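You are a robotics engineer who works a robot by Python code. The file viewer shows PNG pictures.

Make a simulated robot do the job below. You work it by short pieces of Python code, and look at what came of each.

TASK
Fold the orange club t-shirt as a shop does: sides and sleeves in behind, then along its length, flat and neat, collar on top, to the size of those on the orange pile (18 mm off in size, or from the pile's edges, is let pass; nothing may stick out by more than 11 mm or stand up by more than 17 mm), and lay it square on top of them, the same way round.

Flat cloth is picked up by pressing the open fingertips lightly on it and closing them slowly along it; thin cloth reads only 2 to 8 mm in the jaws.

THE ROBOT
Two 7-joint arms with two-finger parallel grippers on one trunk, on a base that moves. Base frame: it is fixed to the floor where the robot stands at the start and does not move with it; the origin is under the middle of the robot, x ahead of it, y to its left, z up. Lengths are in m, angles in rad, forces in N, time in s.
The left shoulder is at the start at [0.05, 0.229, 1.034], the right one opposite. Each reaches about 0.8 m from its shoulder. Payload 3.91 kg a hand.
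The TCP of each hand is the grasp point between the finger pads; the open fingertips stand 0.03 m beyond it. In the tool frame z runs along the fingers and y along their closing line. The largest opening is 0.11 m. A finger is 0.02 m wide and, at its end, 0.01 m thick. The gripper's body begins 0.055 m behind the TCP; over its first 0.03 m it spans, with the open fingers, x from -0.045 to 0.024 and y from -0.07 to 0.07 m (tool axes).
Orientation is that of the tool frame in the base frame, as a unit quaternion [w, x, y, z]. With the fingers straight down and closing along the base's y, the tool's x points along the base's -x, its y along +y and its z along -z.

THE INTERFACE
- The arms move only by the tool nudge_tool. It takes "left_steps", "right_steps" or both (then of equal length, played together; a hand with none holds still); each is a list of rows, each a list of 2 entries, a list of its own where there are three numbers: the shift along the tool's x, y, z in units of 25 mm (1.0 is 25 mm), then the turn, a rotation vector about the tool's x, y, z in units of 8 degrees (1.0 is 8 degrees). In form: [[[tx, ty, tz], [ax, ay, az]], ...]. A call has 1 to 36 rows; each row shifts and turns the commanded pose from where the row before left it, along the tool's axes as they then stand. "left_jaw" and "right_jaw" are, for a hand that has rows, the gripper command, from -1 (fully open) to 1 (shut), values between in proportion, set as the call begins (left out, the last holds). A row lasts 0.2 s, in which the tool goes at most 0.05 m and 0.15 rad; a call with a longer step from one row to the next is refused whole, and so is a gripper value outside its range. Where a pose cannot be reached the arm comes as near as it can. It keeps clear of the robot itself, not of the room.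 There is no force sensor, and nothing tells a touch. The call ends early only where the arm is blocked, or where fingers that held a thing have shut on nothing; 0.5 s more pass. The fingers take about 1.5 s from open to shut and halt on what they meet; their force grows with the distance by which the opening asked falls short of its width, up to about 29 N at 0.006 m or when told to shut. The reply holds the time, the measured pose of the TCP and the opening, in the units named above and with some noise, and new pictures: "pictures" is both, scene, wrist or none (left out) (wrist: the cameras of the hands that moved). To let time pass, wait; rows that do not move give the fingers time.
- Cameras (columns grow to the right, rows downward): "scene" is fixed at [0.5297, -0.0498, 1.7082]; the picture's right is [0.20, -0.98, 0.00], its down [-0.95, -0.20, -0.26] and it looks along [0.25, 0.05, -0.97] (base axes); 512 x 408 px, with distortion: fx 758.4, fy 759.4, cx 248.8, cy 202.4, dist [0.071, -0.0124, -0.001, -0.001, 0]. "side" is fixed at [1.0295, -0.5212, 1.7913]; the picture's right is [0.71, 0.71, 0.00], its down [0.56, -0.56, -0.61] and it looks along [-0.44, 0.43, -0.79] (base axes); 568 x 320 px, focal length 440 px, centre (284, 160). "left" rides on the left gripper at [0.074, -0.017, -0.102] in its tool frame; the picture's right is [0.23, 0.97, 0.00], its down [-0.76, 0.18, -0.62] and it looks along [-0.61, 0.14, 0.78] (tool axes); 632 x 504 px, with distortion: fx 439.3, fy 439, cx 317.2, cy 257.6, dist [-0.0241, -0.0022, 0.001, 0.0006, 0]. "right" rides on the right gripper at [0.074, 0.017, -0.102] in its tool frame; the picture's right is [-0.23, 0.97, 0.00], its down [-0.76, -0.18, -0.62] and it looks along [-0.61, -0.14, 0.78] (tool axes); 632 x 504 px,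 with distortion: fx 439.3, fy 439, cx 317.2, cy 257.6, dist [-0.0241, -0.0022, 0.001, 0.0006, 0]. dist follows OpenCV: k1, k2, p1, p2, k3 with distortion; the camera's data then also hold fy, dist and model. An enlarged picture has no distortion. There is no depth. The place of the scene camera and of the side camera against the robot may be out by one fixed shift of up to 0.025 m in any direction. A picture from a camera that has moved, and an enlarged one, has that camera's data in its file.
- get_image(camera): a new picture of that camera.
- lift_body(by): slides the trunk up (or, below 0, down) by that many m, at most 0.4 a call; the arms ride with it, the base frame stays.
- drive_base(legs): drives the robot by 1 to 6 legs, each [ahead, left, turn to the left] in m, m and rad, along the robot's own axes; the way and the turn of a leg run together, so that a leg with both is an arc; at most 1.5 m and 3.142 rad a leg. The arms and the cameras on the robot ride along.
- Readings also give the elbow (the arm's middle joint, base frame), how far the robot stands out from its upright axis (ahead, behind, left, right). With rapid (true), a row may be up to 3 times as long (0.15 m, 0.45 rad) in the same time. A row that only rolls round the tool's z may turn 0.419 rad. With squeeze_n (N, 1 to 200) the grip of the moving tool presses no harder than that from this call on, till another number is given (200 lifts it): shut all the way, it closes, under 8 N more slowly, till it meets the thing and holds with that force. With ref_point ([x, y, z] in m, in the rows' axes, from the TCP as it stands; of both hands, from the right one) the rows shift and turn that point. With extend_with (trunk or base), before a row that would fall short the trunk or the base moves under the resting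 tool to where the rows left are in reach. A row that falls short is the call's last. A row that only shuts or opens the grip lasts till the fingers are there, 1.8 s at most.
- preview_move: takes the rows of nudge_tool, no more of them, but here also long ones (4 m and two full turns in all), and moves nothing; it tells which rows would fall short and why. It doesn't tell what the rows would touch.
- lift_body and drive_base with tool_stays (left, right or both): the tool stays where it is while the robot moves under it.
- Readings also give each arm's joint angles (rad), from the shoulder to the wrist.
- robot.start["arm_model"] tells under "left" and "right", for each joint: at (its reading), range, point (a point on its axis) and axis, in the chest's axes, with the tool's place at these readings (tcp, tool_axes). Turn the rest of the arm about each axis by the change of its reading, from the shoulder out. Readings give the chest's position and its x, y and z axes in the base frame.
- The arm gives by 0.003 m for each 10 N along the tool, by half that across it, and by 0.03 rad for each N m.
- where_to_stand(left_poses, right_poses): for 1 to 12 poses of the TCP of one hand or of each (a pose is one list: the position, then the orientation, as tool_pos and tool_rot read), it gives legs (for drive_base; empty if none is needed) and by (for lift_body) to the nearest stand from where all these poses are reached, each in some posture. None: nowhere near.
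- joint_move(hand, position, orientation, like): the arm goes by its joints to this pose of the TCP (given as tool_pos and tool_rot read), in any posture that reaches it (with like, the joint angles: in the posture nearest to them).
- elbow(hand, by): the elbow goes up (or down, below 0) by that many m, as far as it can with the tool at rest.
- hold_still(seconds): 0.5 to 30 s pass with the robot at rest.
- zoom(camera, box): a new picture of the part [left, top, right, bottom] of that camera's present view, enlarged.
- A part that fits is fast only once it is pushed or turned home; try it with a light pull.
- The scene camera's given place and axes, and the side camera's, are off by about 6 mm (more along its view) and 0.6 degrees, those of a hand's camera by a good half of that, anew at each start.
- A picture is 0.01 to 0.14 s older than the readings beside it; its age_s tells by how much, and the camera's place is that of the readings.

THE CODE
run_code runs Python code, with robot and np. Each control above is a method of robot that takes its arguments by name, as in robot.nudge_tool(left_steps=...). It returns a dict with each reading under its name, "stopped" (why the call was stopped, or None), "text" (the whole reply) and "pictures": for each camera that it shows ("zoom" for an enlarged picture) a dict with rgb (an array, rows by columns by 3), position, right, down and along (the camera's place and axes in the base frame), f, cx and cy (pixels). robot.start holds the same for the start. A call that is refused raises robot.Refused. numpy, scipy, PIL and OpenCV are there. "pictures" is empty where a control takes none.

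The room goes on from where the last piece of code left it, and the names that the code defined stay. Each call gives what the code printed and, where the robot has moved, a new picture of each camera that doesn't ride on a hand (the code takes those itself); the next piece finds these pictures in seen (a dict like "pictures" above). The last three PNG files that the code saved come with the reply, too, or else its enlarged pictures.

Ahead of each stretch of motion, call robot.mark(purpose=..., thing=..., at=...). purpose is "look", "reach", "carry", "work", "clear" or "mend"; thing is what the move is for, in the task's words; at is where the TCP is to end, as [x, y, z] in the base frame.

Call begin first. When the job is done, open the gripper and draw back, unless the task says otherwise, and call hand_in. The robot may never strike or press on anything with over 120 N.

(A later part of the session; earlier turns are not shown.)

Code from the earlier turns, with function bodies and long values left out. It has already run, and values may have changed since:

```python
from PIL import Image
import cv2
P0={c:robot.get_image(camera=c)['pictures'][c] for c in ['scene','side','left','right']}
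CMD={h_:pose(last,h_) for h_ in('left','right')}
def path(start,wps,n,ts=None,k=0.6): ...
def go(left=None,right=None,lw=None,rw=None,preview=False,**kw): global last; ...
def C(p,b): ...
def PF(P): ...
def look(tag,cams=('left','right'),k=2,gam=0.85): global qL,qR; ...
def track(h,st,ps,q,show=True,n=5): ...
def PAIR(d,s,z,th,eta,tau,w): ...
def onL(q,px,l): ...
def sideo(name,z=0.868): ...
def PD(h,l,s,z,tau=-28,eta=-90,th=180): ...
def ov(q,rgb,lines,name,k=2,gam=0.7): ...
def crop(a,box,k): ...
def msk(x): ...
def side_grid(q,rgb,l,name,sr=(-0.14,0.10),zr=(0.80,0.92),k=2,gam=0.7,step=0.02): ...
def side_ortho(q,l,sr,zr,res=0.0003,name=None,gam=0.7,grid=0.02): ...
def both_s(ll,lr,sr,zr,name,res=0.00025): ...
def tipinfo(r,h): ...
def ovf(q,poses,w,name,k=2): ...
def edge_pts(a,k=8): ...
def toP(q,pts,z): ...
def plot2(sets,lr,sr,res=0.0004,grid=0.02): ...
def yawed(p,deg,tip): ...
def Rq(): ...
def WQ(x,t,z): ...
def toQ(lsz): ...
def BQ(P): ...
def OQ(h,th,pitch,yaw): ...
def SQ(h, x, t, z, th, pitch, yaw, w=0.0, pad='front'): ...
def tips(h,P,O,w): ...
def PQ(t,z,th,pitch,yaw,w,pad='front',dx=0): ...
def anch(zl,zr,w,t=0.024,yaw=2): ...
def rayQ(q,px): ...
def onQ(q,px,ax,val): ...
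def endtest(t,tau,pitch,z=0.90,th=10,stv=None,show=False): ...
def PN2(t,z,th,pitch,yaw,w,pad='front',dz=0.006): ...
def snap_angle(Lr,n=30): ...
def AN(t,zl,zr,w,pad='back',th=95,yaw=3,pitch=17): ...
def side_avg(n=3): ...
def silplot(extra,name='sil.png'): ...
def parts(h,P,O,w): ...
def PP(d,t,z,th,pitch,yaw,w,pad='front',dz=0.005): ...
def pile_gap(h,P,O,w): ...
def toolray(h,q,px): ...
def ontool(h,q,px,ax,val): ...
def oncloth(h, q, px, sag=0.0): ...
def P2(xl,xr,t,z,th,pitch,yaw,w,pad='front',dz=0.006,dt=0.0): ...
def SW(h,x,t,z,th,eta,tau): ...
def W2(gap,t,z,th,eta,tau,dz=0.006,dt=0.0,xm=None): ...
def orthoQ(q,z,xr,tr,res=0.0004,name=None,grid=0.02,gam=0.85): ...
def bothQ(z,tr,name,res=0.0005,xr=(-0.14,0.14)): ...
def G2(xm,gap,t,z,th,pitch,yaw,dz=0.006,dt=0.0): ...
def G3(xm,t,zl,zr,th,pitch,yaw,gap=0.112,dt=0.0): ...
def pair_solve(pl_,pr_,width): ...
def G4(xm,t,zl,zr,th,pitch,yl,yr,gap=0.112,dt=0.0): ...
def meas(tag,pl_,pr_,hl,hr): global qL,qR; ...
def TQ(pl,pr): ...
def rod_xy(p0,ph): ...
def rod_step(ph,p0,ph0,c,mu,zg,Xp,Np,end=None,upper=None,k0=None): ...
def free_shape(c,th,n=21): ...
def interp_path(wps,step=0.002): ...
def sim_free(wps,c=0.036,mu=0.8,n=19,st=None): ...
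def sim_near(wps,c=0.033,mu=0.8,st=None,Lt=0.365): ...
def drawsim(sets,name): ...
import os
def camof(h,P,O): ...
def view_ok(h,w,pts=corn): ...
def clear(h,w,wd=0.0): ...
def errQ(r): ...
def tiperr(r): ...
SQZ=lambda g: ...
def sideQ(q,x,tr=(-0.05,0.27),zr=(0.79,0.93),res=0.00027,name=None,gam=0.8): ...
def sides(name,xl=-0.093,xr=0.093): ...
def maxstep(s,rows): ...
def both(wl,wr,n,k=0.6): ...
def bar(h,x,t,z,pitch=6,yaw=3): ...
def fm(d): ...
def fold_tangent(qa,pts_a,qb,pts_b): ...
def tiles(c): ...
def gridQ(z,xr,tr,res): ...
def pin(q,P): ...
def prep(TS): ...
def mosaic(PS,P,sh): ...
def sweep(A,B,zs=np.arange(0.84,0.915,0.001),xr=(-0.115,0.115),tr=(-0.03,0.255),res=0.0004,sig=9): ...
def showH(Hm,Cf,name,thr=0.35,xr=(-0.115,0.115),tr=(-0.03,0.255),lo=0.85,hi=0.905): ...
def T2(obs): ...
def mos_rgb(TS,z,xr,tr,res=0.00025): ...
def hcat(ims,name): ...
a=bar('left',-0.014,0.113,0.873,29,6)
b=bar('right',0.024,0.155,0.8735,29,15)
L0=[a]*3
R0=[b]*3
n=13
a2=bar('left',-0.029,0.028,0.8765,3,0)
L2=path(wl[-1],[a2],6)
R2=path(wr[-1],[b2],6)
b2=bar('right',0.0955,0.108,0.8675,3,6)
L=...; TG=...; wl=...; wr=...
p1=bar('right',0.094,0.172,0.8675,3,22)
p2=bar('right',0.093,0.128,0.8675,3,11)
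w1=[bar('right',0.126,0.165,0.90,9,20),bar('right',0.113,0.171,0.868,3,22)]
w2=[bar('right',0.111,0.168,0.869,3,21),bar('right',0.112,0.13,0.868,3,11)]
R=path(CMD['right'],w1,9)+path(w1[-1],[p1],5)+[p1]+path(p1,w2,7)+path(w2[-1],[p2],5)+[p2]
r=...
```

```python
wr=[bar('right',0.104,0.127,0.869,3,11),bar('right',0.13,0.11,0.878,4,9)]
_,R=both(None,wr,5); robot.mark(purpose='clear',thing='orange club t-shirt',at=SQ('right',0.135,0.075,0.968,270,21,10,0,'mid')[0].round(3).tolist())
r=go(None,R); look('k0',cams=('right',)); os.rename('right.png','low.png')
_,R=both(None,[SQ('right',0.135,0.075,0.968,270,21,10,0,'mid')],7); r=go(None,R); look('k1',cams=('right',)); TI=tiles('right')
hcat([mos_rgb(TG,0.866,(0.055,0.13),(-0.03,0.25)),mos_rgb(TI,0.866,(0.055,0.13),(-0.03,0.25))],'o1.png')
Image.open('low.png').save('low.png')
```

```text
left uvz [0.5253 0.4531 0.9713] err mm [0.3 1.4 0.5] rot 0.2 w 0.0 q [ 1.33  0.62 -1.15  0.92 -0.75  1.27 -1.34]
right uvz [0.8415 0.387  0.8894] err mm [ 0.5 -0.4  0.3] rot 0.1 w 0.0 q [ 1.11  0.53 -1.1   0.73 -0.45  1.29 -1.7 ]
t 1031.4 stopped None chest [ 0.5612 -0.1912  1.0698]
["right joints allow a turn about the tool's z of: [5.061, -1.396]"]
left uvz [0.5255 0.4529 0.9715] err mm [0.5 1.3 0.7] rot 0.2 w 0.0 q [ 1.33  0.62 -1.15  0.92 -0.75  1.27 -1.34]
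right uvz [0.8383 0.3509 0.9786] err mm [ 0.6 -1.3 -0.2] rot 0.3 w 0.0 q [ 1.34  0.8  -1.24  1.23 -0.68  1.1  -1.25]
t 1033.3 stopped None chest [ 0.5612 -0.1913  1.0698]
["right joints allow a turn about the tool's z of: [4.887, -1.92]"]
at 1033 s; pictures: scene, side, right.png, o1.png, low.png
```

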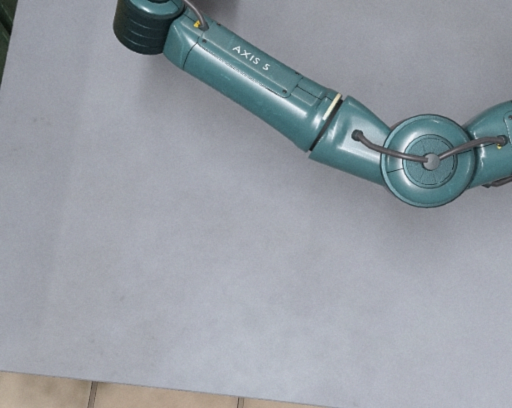

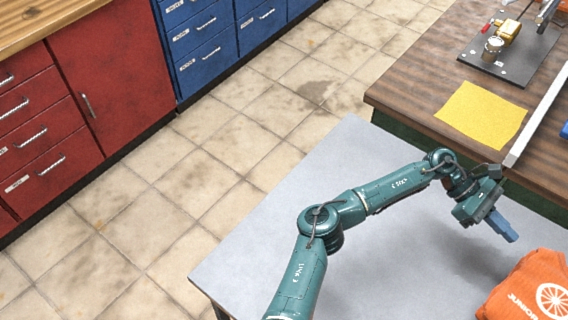

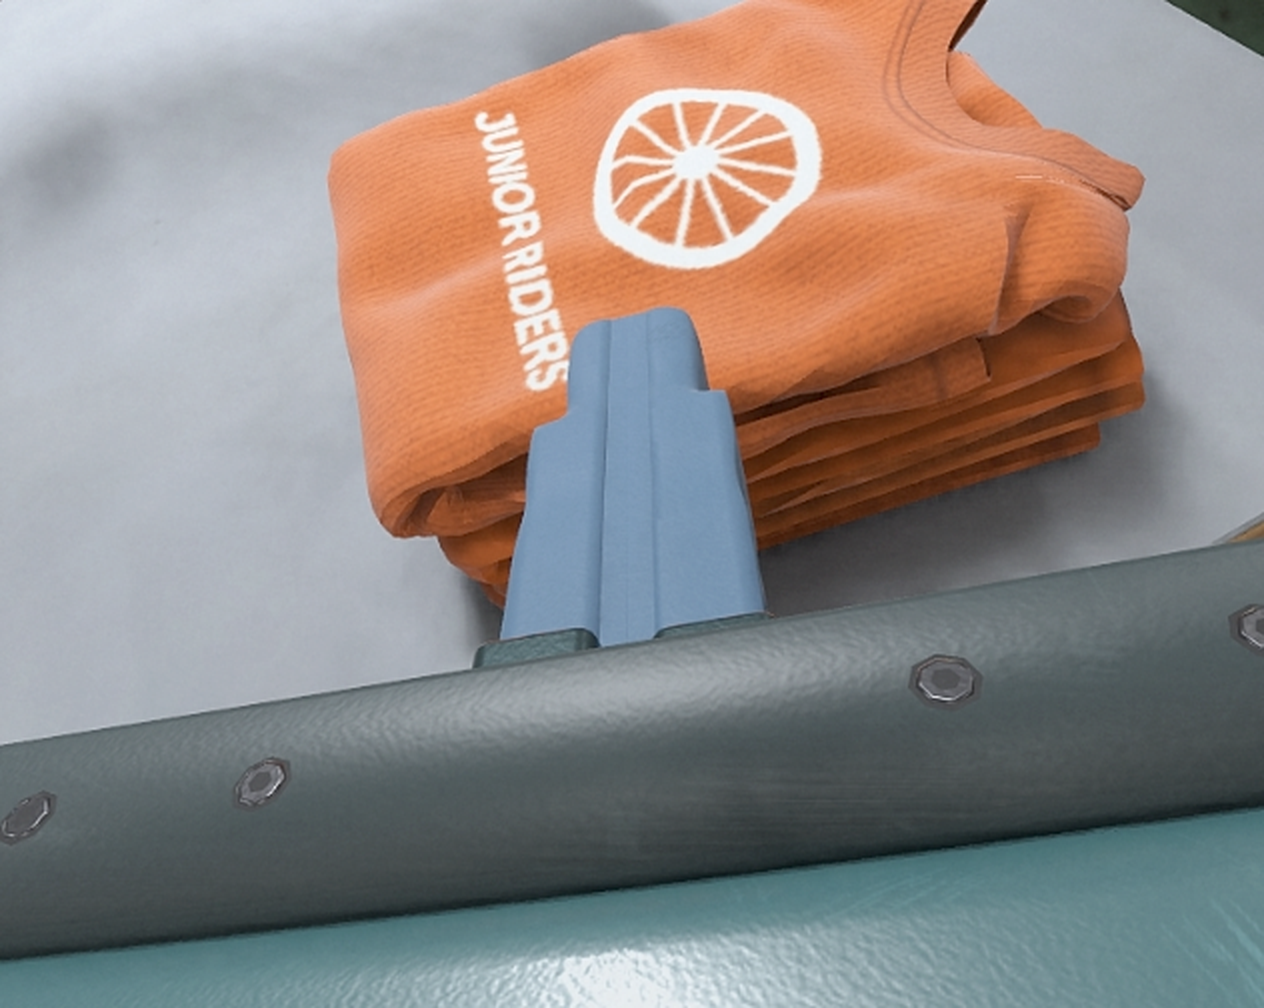

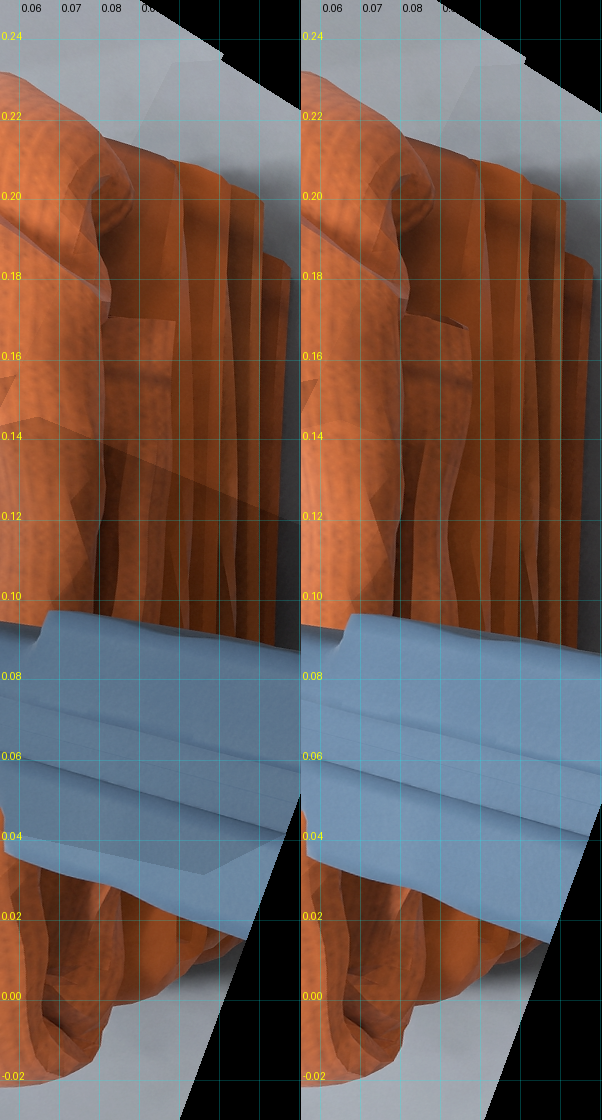

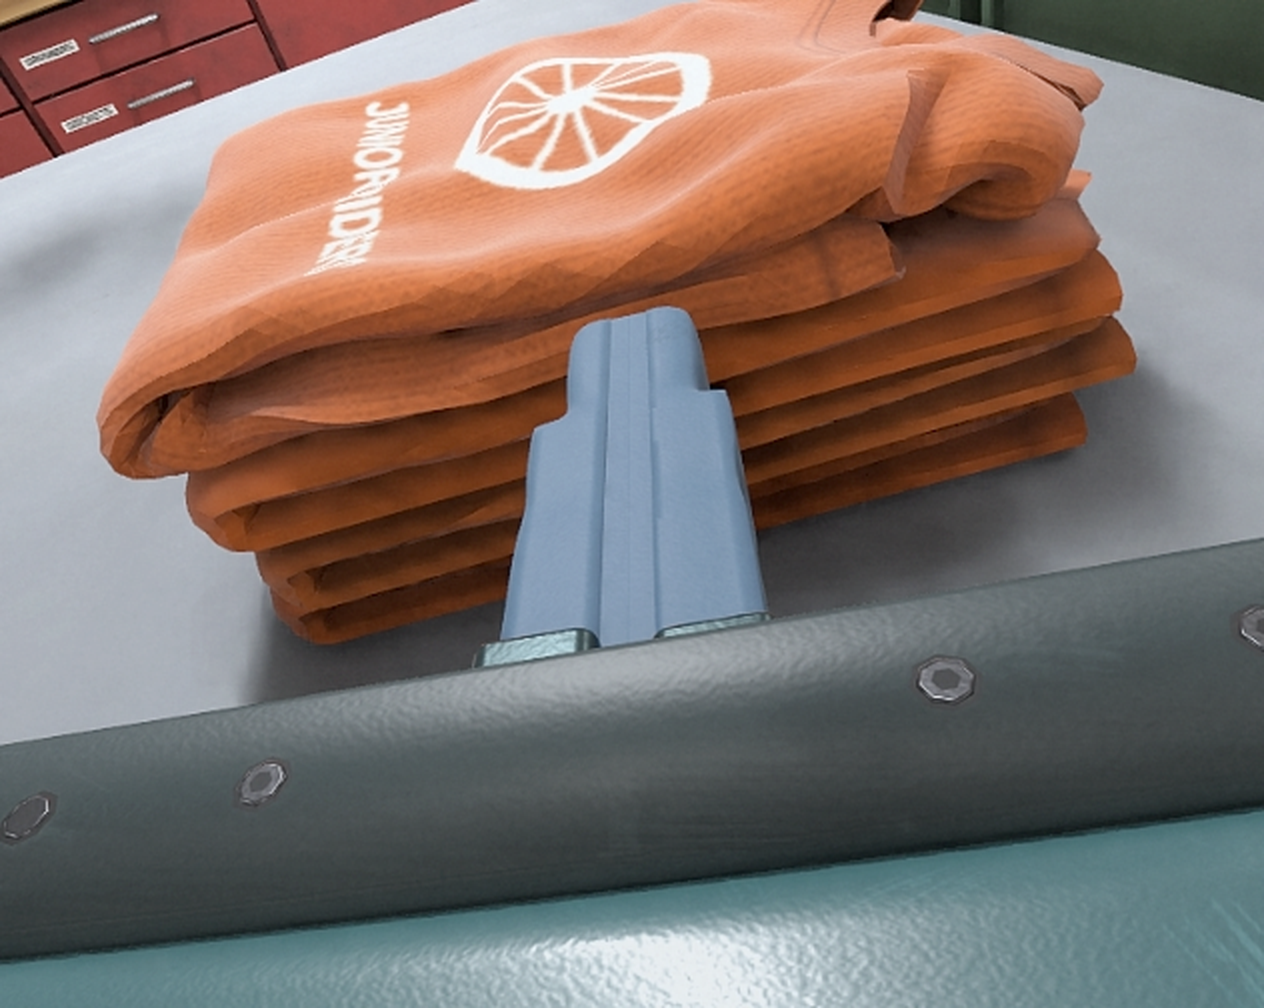

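```python
for nm,a,b in [('hem corner',(901,275),(990,378)),('hem seam edge',(845,297),(948,400)),('top edge at crease',(893,213),(990,333)),('crease top',(908,70),(1005,210)),('pile shoulder',(1098,243),(1130,338)),('hub',(568,100),(697,161)),('R tip',(1101,80),(1143,177)),('fold R',(122,474),(400,537))]:
    print(nm,T2([('right','k0',a),('right','k1',b)]))
# height of the right chest: sweep between the two views
qa=C(P0['rightk0'],'right'); 
def und(q):
    K=np.array([[q['f'],0,q['cx']],[0,q.get('fy',q['f']),q['cy']],[0,0,1]]); o=dict(q); o['rgb']=cv2.undistort(q['rgb'],K,np.array(q['dist'])); return o
try:
    Hm2,Cf2,_=sweep([und(qa)],[und(C(P0['rightk1'],'right'))],sig=14); showH(Hm2,Cf2,'h.png',thr=0.3)
except Exception as e: print(e,qa.keys())
```

```text
hem corner (array([0.0987, 0.1676, 0.8702]), [0.0009, 0.0009])
hem seam edge (array([0.101 , 0.1543, 0.8704]), [0.0012, 0.0012])
top edge at crease (array([0.0913, 0.1696, 0.8807]), [0.0006, 0.0006])
crease top (array([0.0676, 0.1833, 0.8995]), [0.0008, 0.0008])
pile shoulder (array([0.0971, 0.2121, 0.8629]), [0.0011, 0.0011])
hub (array([-0.0021,  0.1142,  0.8941]), [0.0001, 0.0001])
R tip (array([0.0558, 0.2353, 0.8798]), [0.001, 0.001])
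fold R (array([ 0.0818, -0.0112,  0.87  ]), [0.0002, 0.0002])
at 1033 s; pictures: h.png
```

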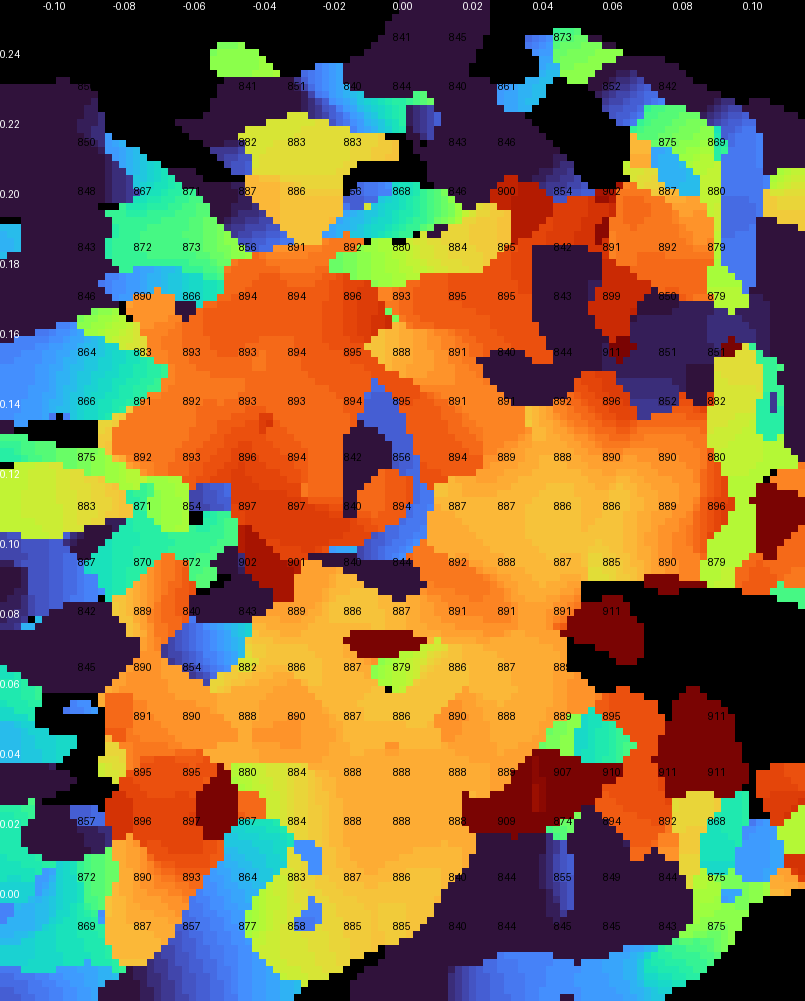

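```python
ims=[orthoQ(C(P0['right'+tg],'right'),0.876,(0.05,0.125),(-0.03,0.22),0.00025,grid=0.01) for tg in('k0','j1','k1')]+[orthoQ(C(P0['right'+'j2'],'right'),0.876,(0.05,0.125),(-0.03,0.22),0.00025,grid=0.01)]
hcat(ims,'o1.png')
for tg in('k0','j1','k1','j2'): print(tg,BQ(P0['right'+tg]['position']).round(4))
```

```text
k0 [0.2581 0.1079 0.9699]
j1 [0.2338 0.115  1.0843]
k1 [0.2339 0.0752 1.0841]
j2 [0.2218 0.1211 0.9576]
at 1033 s; pictures: o1.png
```

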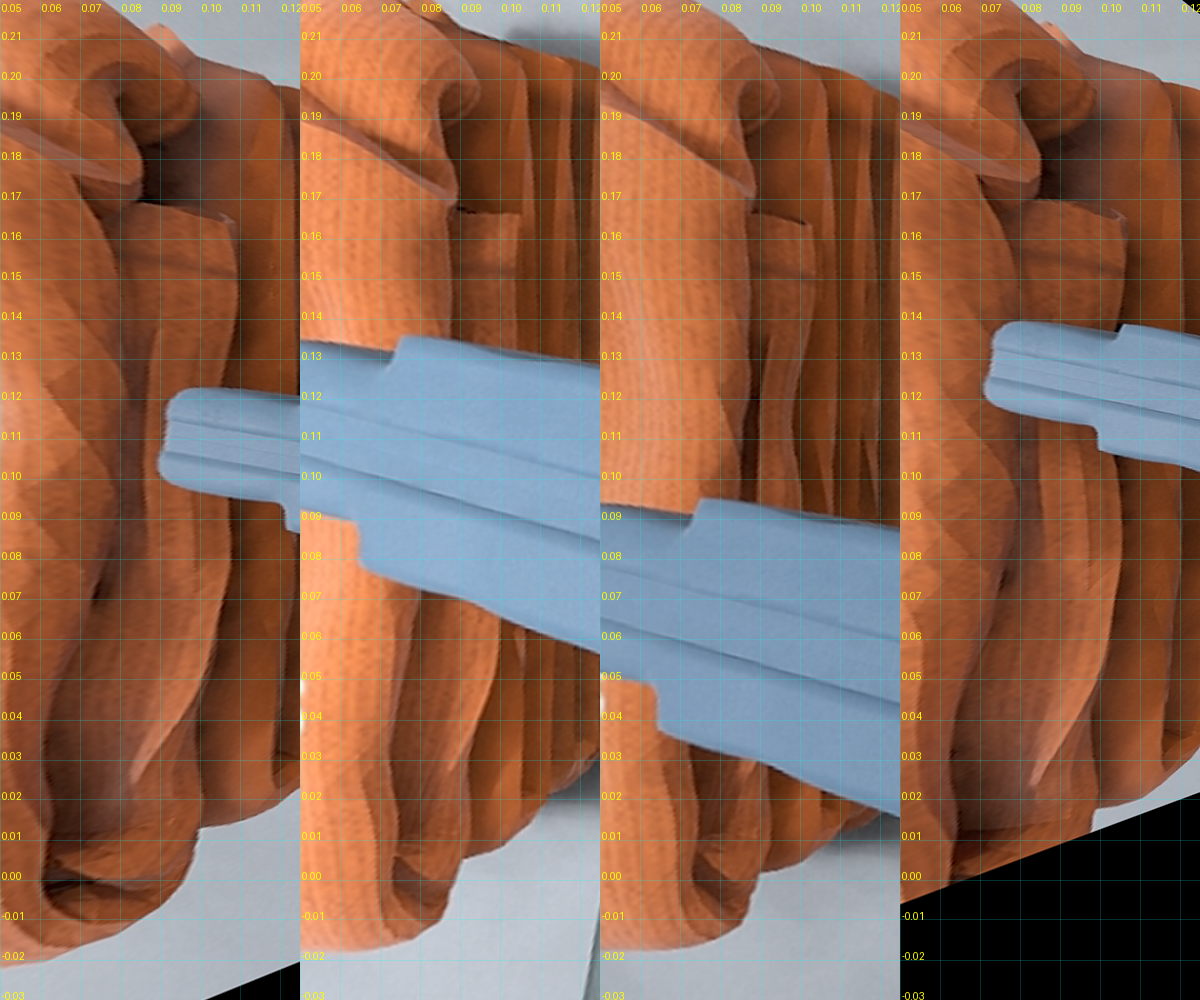

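```python
wl=[bar('left',-0.128,0.07,0.90,9,2),bar('left',-0.113,0.055,0.8665,3,0)]
wr=[bar('right',0.06,0.06,0.93,8,2),bar('right',0.025,0.055,0.903,3,0)]
L,R=both(wl,wr,10)
a2=bar('left',-0.0905,0.055,0.8655,3,0); b2=bar('right',0.035,0.055,0.8765,2.5,0)
L2=path(wl[-1],[a2],7); R2=path(wr[-1],[bar('right',0.028,0.055,0.891,2.5,0),bar('right',0.034,0.055,0.883,2.5,0),b2],7)
print(fm(clear('left',a2,0.012)),fm(clear('right',wr[-1],0.012)),fm(clear('right',b2,0.012)))
r=go(L+L2,R+R2,preview=True)
if 'every row is in reach' in r['text']:
    robot.mark(purpose='work',thing='orange club t-shirt: even the side edges near the fold',at=b2[0].round(3).tolist())
    r=go(L+L2,R+R2,lw=0.012,rw=0.012); print(tiperr(r)); look('k2')
```

```text
{'cam_z': 0.929, 'body_x': 0.174, 'body_z': 0.825, 'fin_x': 0.09, 'fin_z': 0.856} {'cam_z': 0.975, 'body_x': 0.109, 'body_z': 0.872, 'fin_x': 0.0245, 'fin_z': 0.902} {'cam_z': 0.947, 'body_x': 0.119, 'body_z': 0.844, 'fin_x': 0.0346, 'fin_z': 0.876}
every row is in reach
left uvz [0.5564 0.3895 0.867 ] err mm [-0.1  1.6 -0.1] rot 0.2 w 0.012 q [ 0.95  0.57 -1.    0.99 -0.56  1.24 -1.67]
right uvz [0.7388 0.3544 0.8881] err mm [-0.1 -0.4  1.3] rot 0.3 w 0.012 q [ 1.03  0.5  -1.09  1.02 -0.5   1.16 -1.65]
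t 1037.2 stopped None chest [ 0.561  -0.1915  1.0698]
["left joints allow a turn about the tool's z of: [1.396, -5.236]", "right joints allow a turn about the tool's z of: [5.236, -1.396]"]
{'left': [-0.4, 1.5, -0.1], 'right': [-0.1, -0.3, 1.5]}
at 1037 s; pictures: scene, side, left.png, right.png
```

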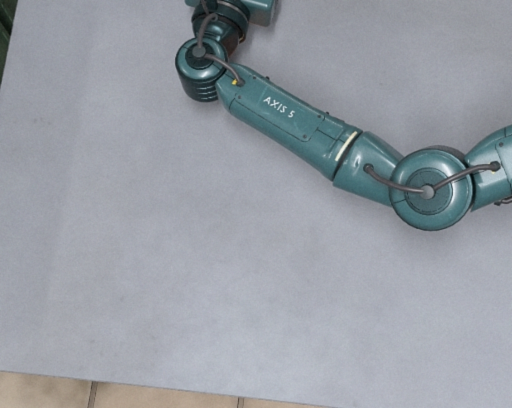

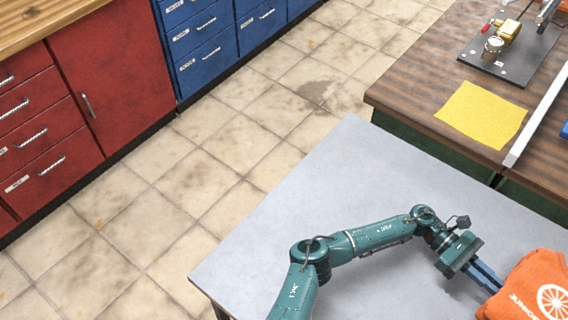

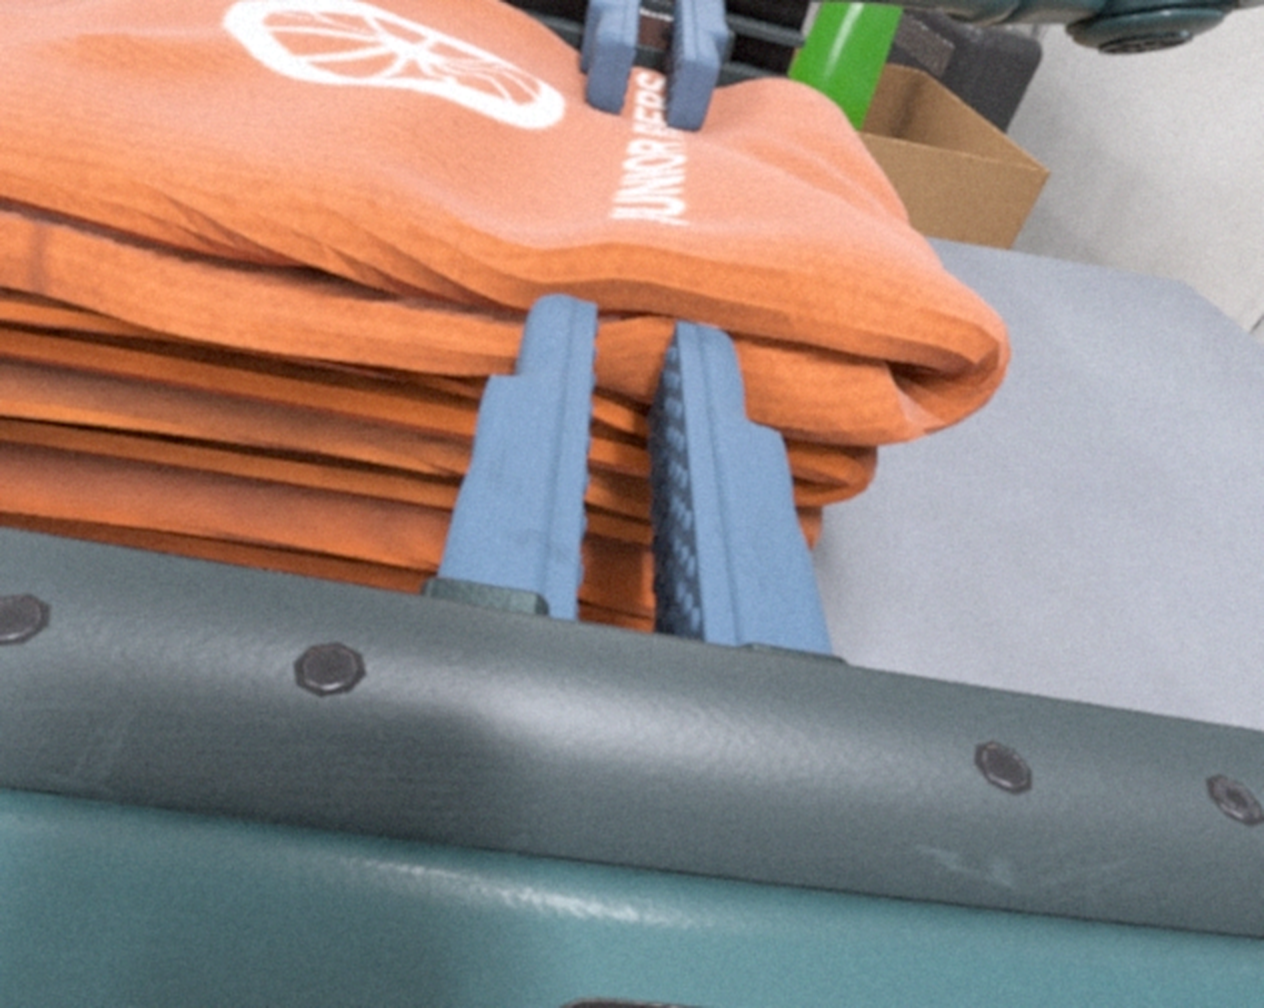

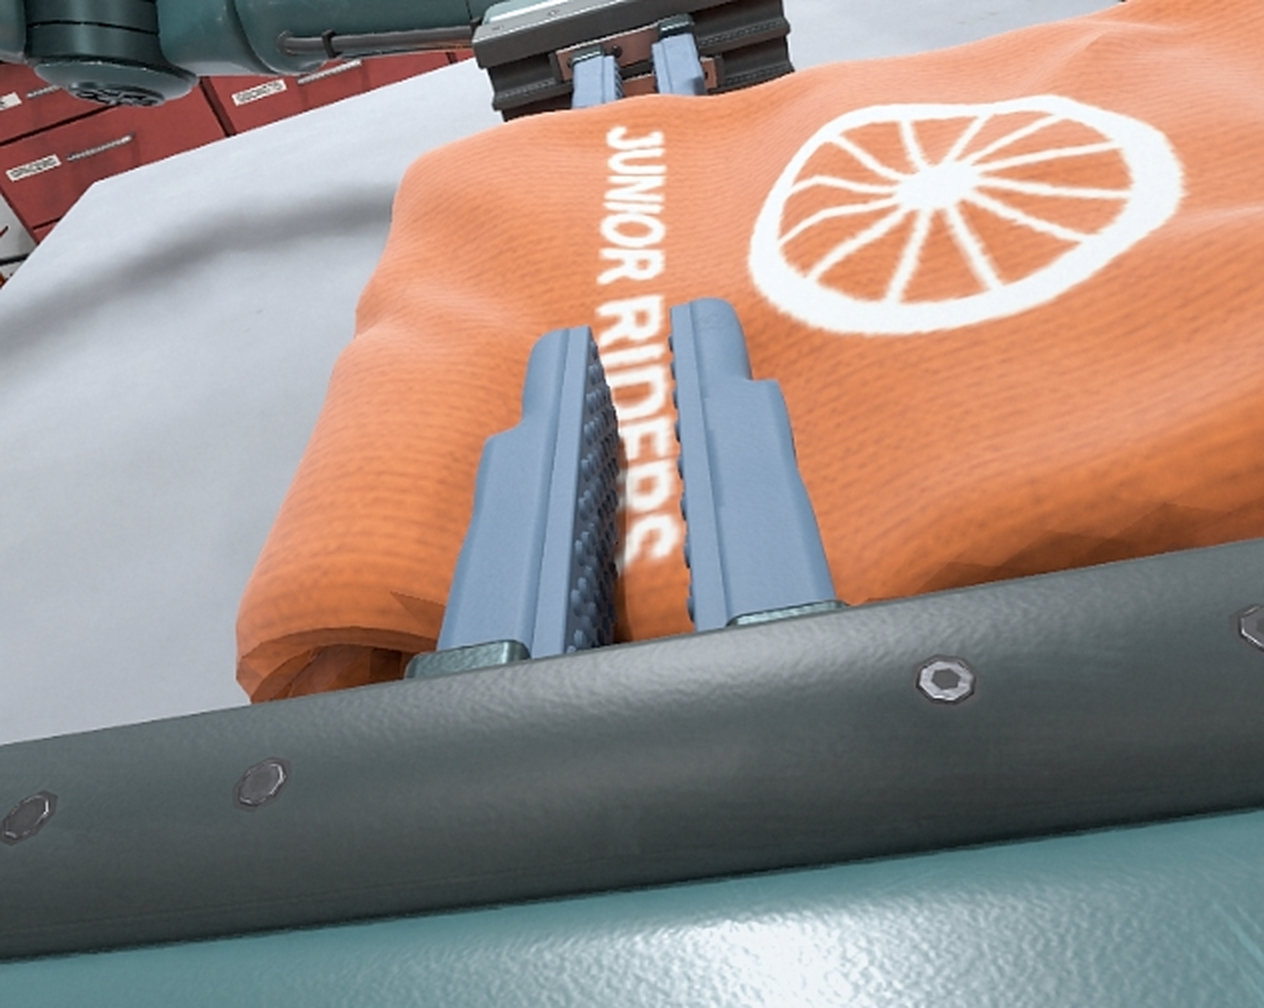

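```python
wl=[bar('left',-0.099,0.055,0.8675,3,0),bar('left',-0.13,0.105,0.878,4,6)]
wr=[bar('right',0.036,0.055,0.906,3,0),bar('right',0.112,0.06,0.908,4,0),bar('right',0.115,0.064,0.868,3,0)]
p1=bar('right',0.090,0.064,0.8675,3,0)
L=path(CMD['left'],wl,11); R=path(CMD['right'],wr,11)
R2=path(wr[-1],[p1],5)+[p1]; L2=[L[-1]]*6
w2=[bar('right',0.111,0.068,0.869,3,1),bar('right',0.113,0.155,0.868,3,17)]; p2=bar('right',0.0915,0.157,0.8675,3,17)
R3=path(p1,w2,9)+path(w2[-1],[p2],5)+[p2]+path(p2,[bar('right',0.104,0.155,0.869,3,17),bar('right',0.13,0.11,0.878,4,9)],7)
print(maxstep(CMD['right'],R+R2+R3),len(R3))
r=go(L+L2,R+R2,preview=True)
if 'every row is in reach' in r['text']:
    robot.mark(purpose='work',thing='orange club t-shirt: tuck the right edge in',at=p1[0].round(3).tolist())
    r=go(L+L2,R+R2,lw=0.0); print(tiperr(r))
    r=go(None,R3,preview=True)
    if 'every row is in reach' in r['text']:
        robot.mark(purpose='work',thing='orange club t-shirt: tuck the right edge in',at=p2[0].round(3).tolist())
        r=go(None,R3,rw=0.0); look('m0')
```

```text
(np.float64(0.025321611797874784), 0.04918522737032409) 22
every row is in reach
left uvz [0.5265 0.4425 0.8804] err mm [0.3 1.4 0.3] rot 0.4 w 0.0 q [ 1.05  0.52 -0.98  0.76 -0.57  1.31 -1.67]
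right uvz [0.7953 0.3532 0.8782] err mm [ 0.7 -0.7  0.1] rot 0.4 w 0.012 q [ 1.05  0.54 -1.09  0.88 -0.48  1.31 -1.7 ]
t 1040.7 stopped None chest [ 0.5612 -0.1916  1.0689]
["left joints allow a turn about the tool's z of: [1.396, -5.061]", "right joints allow a turn about the tool's z of: [5.061, -1.396]"]
{'left': [0.1, 1.2, 0.2], 'right': [0.8, -0.4, 0.0]}
every row is in reach
left uvz [0.5266 0.4425 0.8805] err mm [0.4 1.4 0.4] rot 0.4 w 0.0 q [ 1.05  0.52 -0.98  0.76 -0.57  1.31 -1.67]
right uvz [0.8416 0.3862 0.8893] err mm [ 0.6 -1.2  0.2] rot 0.4 w 0.0 q [ 1.1   0.54 -1.09  0.75 -0.46  1.27 -1.7 ]
t 1045.5 stopped None chest [ 0.5612 -0.1916  1.0688]
["right joints allow a turn about the tool's z of: [5.061, -1.396]"]
at 1046 s; pictures: scene, side, left.png, right.png
```

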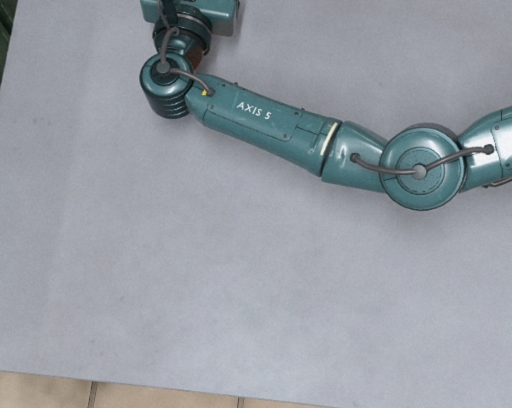

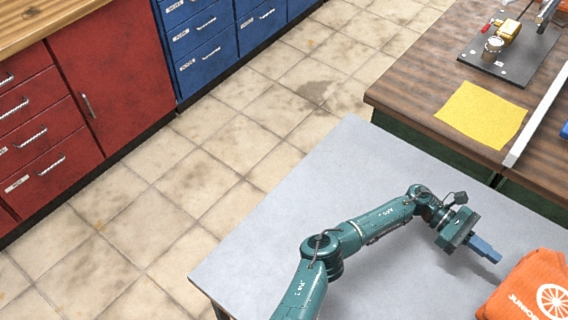

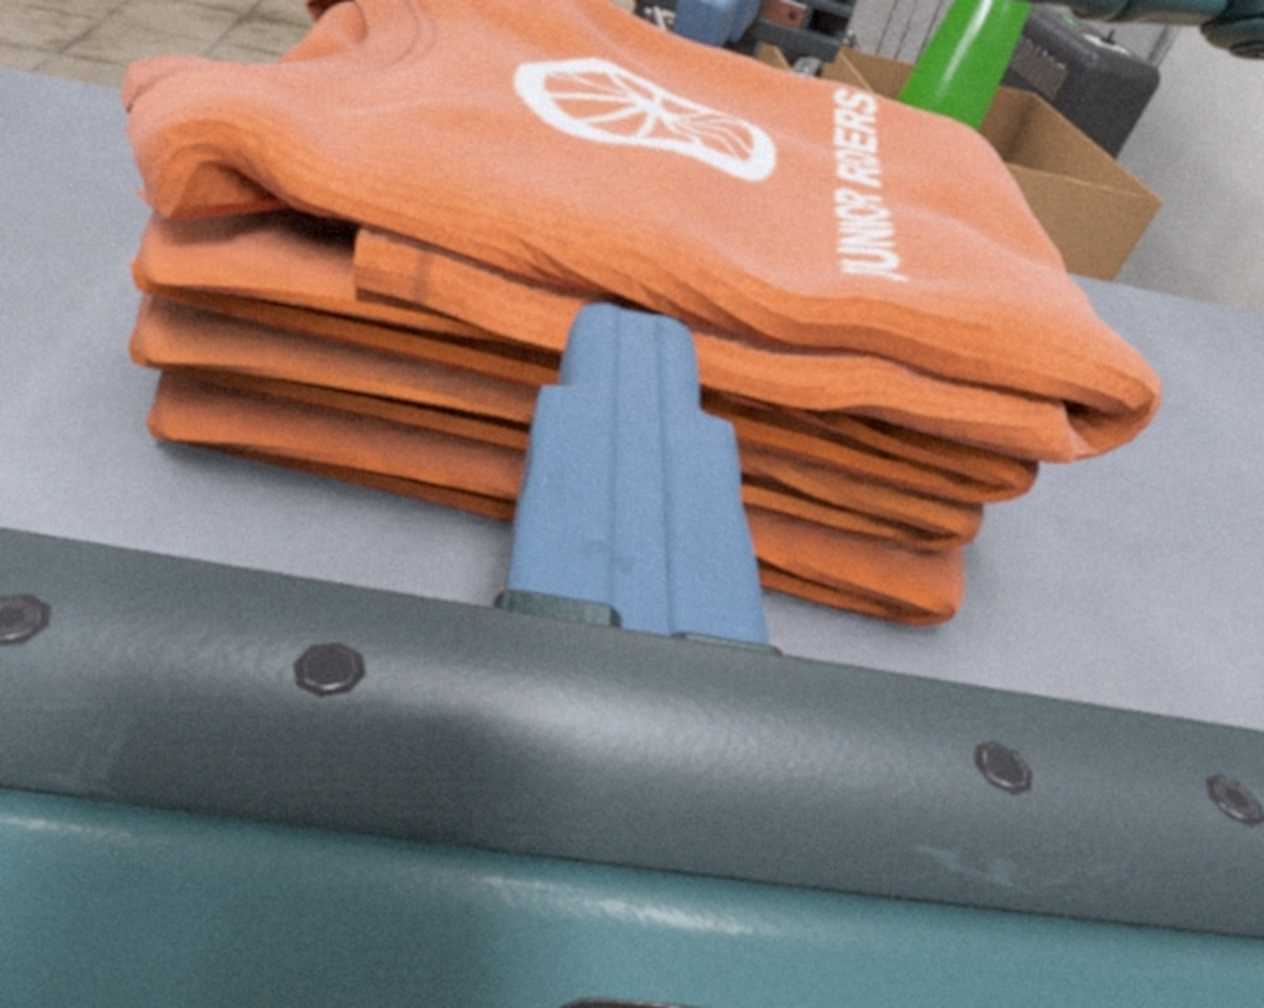

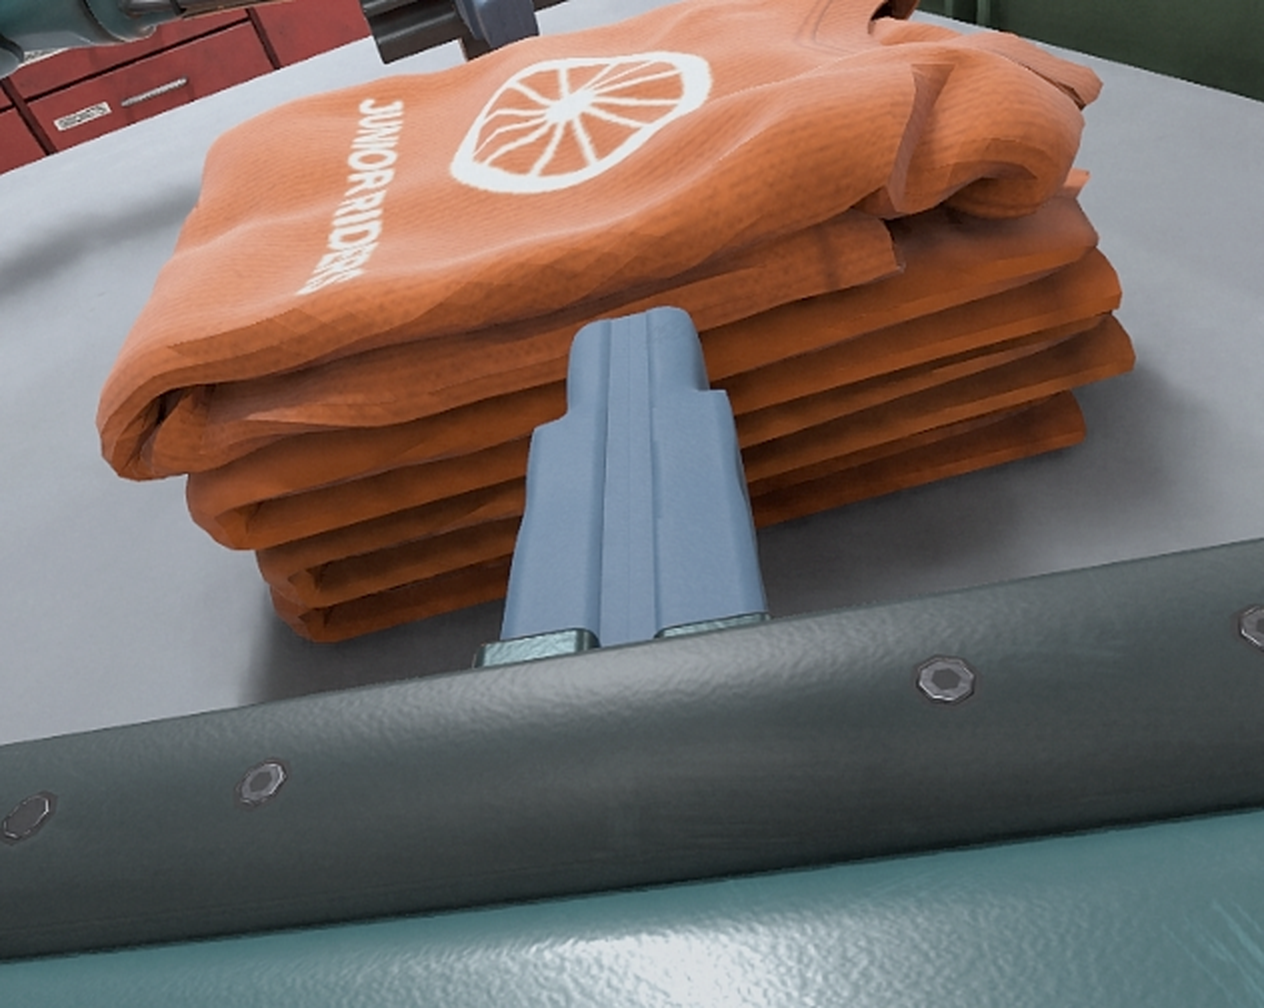

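```python
wl=[SQ('left',-0.135,0.118,0.96,270,21,6,0,'mid')]; wr=[SQ('right',0.135,0.118,0.968,270,21,10,0,'mid')]
robot.mark(purpose='clear',thing='orange club t-shirt',at=SQ('right',0.135,0.075,0.968,270,21,10,0,'mid')[0].round(3).tolist())
L,R=both(wl,wr,7); r=go(L,R); look('m1',cams=()); TJ=tiles('right'); TJl=tiles('left')
wl=[SQ('left',-0.135,0.075,0.96,270,21,6,0,'mid')]; wr=[SQ('right',0.135,0.075,0.968,270,21,10,0,'mid')]
L,R=both(wl,wr,4); r=go(L,R); look('m2',cams=()); TK=tiles('right'); TKl=tiles('left')
Hm,Cf,S_=sweep(TJ,TK); showH(Hm,Cf,'h.png')
hcat([orthoQ(C(P0['right'+tg],'right'),0.876,(0.05,0.125),(-0.03,0.22),0.00025,grid=0.01) for tg in('m0','m1','m2')],'o1.png')
hcat([orthoQ(C(P0['left'+tg],'left'),0.866,(-0.125,-0.05),(-0.03,0.22),0.00025,grid=0.01) for tg in('m0','m1','m2')],'o2.png')
for c in('left','right'):
    for tg in('m0','m1','m2'): print(c,tg,BQ(P0[c+tg]['position']).round(4))
```

```text
left uvz [0.5259 0.4569 0.9711] err mm [0.4 2.3 0.3] rot 0.2 w 0.0 q [ 1.34  0.6  -1.16  0.89 -0.74  1.27 -1.35]
right uvz [0.8458 0.3936 0.9794] err mm [ 0.5 -0.9  0.6] rot 0.3 w 0.0 q [ 1.39  0.63 -1.24  0.93 -0.68  1.22 -1.33]
t 1047.6 stopped None chest [ 0.5612 -0.1916  1.0696]
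["left joints allow a turn about the tool's z of: [1.745, -4.712]", "right joints allow a turn about the tool's z of: [4.712, -1.745]"]
left uvz [0.5185 0.4141 0.9707] err mm [ 0.7  1.7 -0.1] rot 0.1 w 0.0 q [ 1.27  0.76 -1.14  1.2  -0.74  1.16 -1.25]
right uvz [0.8377 0.3517 0.9794] err mm [ 0.1 -0.6  0.6] rot 0.2 w 0.0 q [ 1.34  0.79 -1.24  1.23 -0.69  1.1  -1.25]
t 1049.0 stopped None chest [ 0.5612 -0.1916  1.0696]
["left joints allow a turn about the tool's z of: [1.92, -4.887]", "right joints allow a turn about the tool's z of: [4.887, -1.92]"]
left m0 [-0.2562  0.1113  0.9619]
left m1 [-0.2319  0.1269  1.077 ]
left m2 [-0.2317  0.0837  1.0766]
right m0 [0.2582 0.1064 0.9702]
right m1 [0.2332 0.1178 1.0848]
right m2 [0.2326 0.0751 1.085 ]
at 1049 s; pictures: scene, side, h.png, o1.png, o2.png
```

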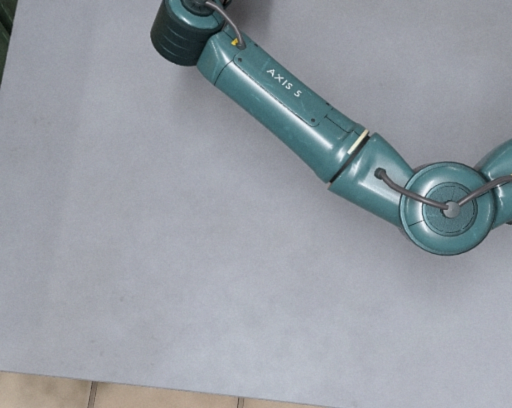

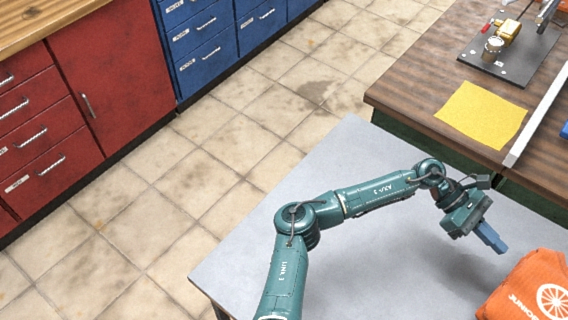

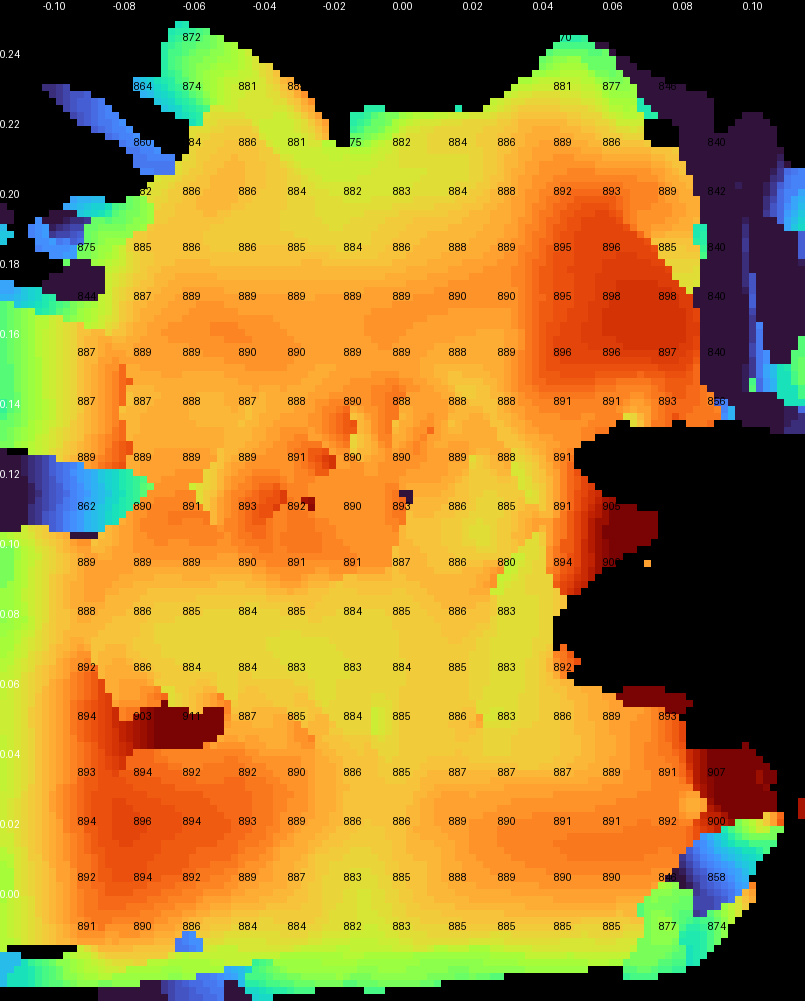

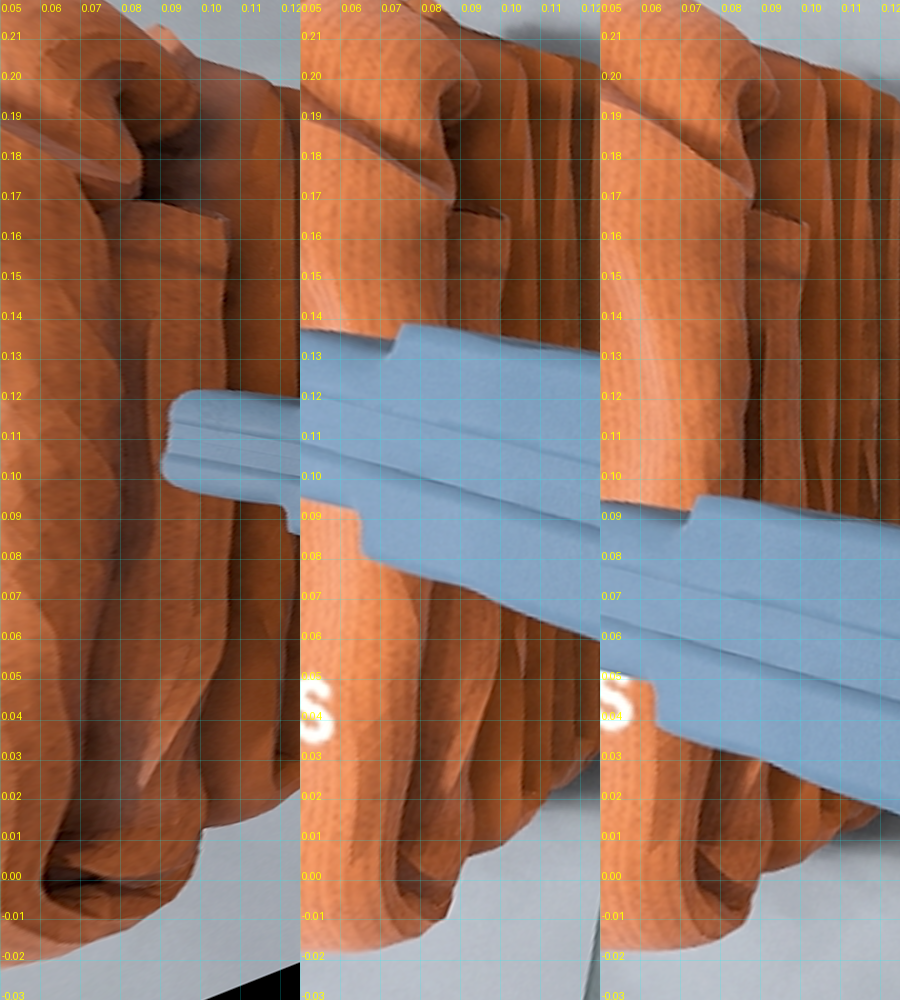

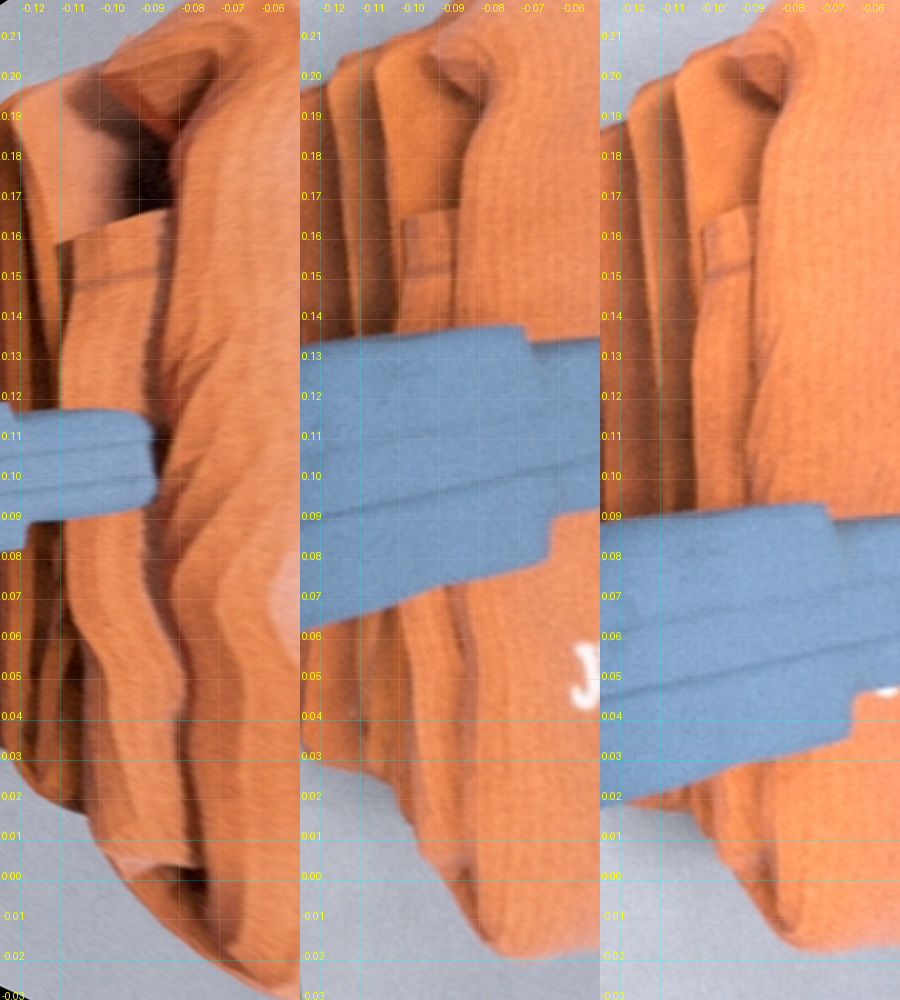

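```python
wl=[bar('left',-0.085,0.035,0.935,22,2),bar('left',-0.061,0.02,0.908,22,0)]
wr=[bar('right',0.085,0.15,0.935,22,16),bar('right',0.057,0.168,0.908,22,18)]
L,R=both(wl,wr,9)
a=bar('left',-0.061,0.021,0.875,22,0); b=bar('right',0.058,0.169,0.8745,22,18)
L2=path(wl[-1],[a],6)+[a]*2; R2=path(wr[-1],[b],6)+[b]*2
print(fm(clear('left',a,0.01)),fm(clear('right',b,0.01)))
r=go(L+L2,R+R2,preview=True)
if 'every row is in reach' in r['text']:
    robot.mark(purpose='work',thing='orange club t-shirt: pat the last high spots',at=b[0].round(3).tolist())
    r=go(L+L2,R+R2,lw=0.012,rw=0.012); print(tiperr(r))
    look('n0')
```

```text
{'cam_z': 0.979, 'body_x': 0.131, 'body_z': 0.865, 'fin_x': 0.0573, 'fin_z': 0.866} {'cam_z': 0.988, 'body_x': 0.103, 'body_z': 0.874, 'fin_x': 0.0519, 'fin_z': 0.874}
every row is in reach
left uvz [0.5821 0.3503 0.8875] err mm [0.6 1.5 1.3] rot 0.3 w 0.012 q [ 1.13  0.72 -1.22  1.38 -0.78  0.99 -1.33]
right uvz [0.777  0.4539 0.8973] err mm [ 0.1 -1.1  2.6] rot 0.3 w 0.012 q [ 1.28  0.38 -1.25  0.74 -0.76  0.98 -1.38]
t 1052.4 stopped None chest [ 0.5612 -0.192   1.0695]
["left joints allow a turn about the tool's z of: [1.745, -5.061]", "right joints allow a turn about the tool's z of: [4.712, -1.571]"]
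{'left': [0.3, 1.4, 1.4], 'right': [0.3, -0.9, 2.7]}
at 1052 s; pictures: scene, side, left.png, right.png
```

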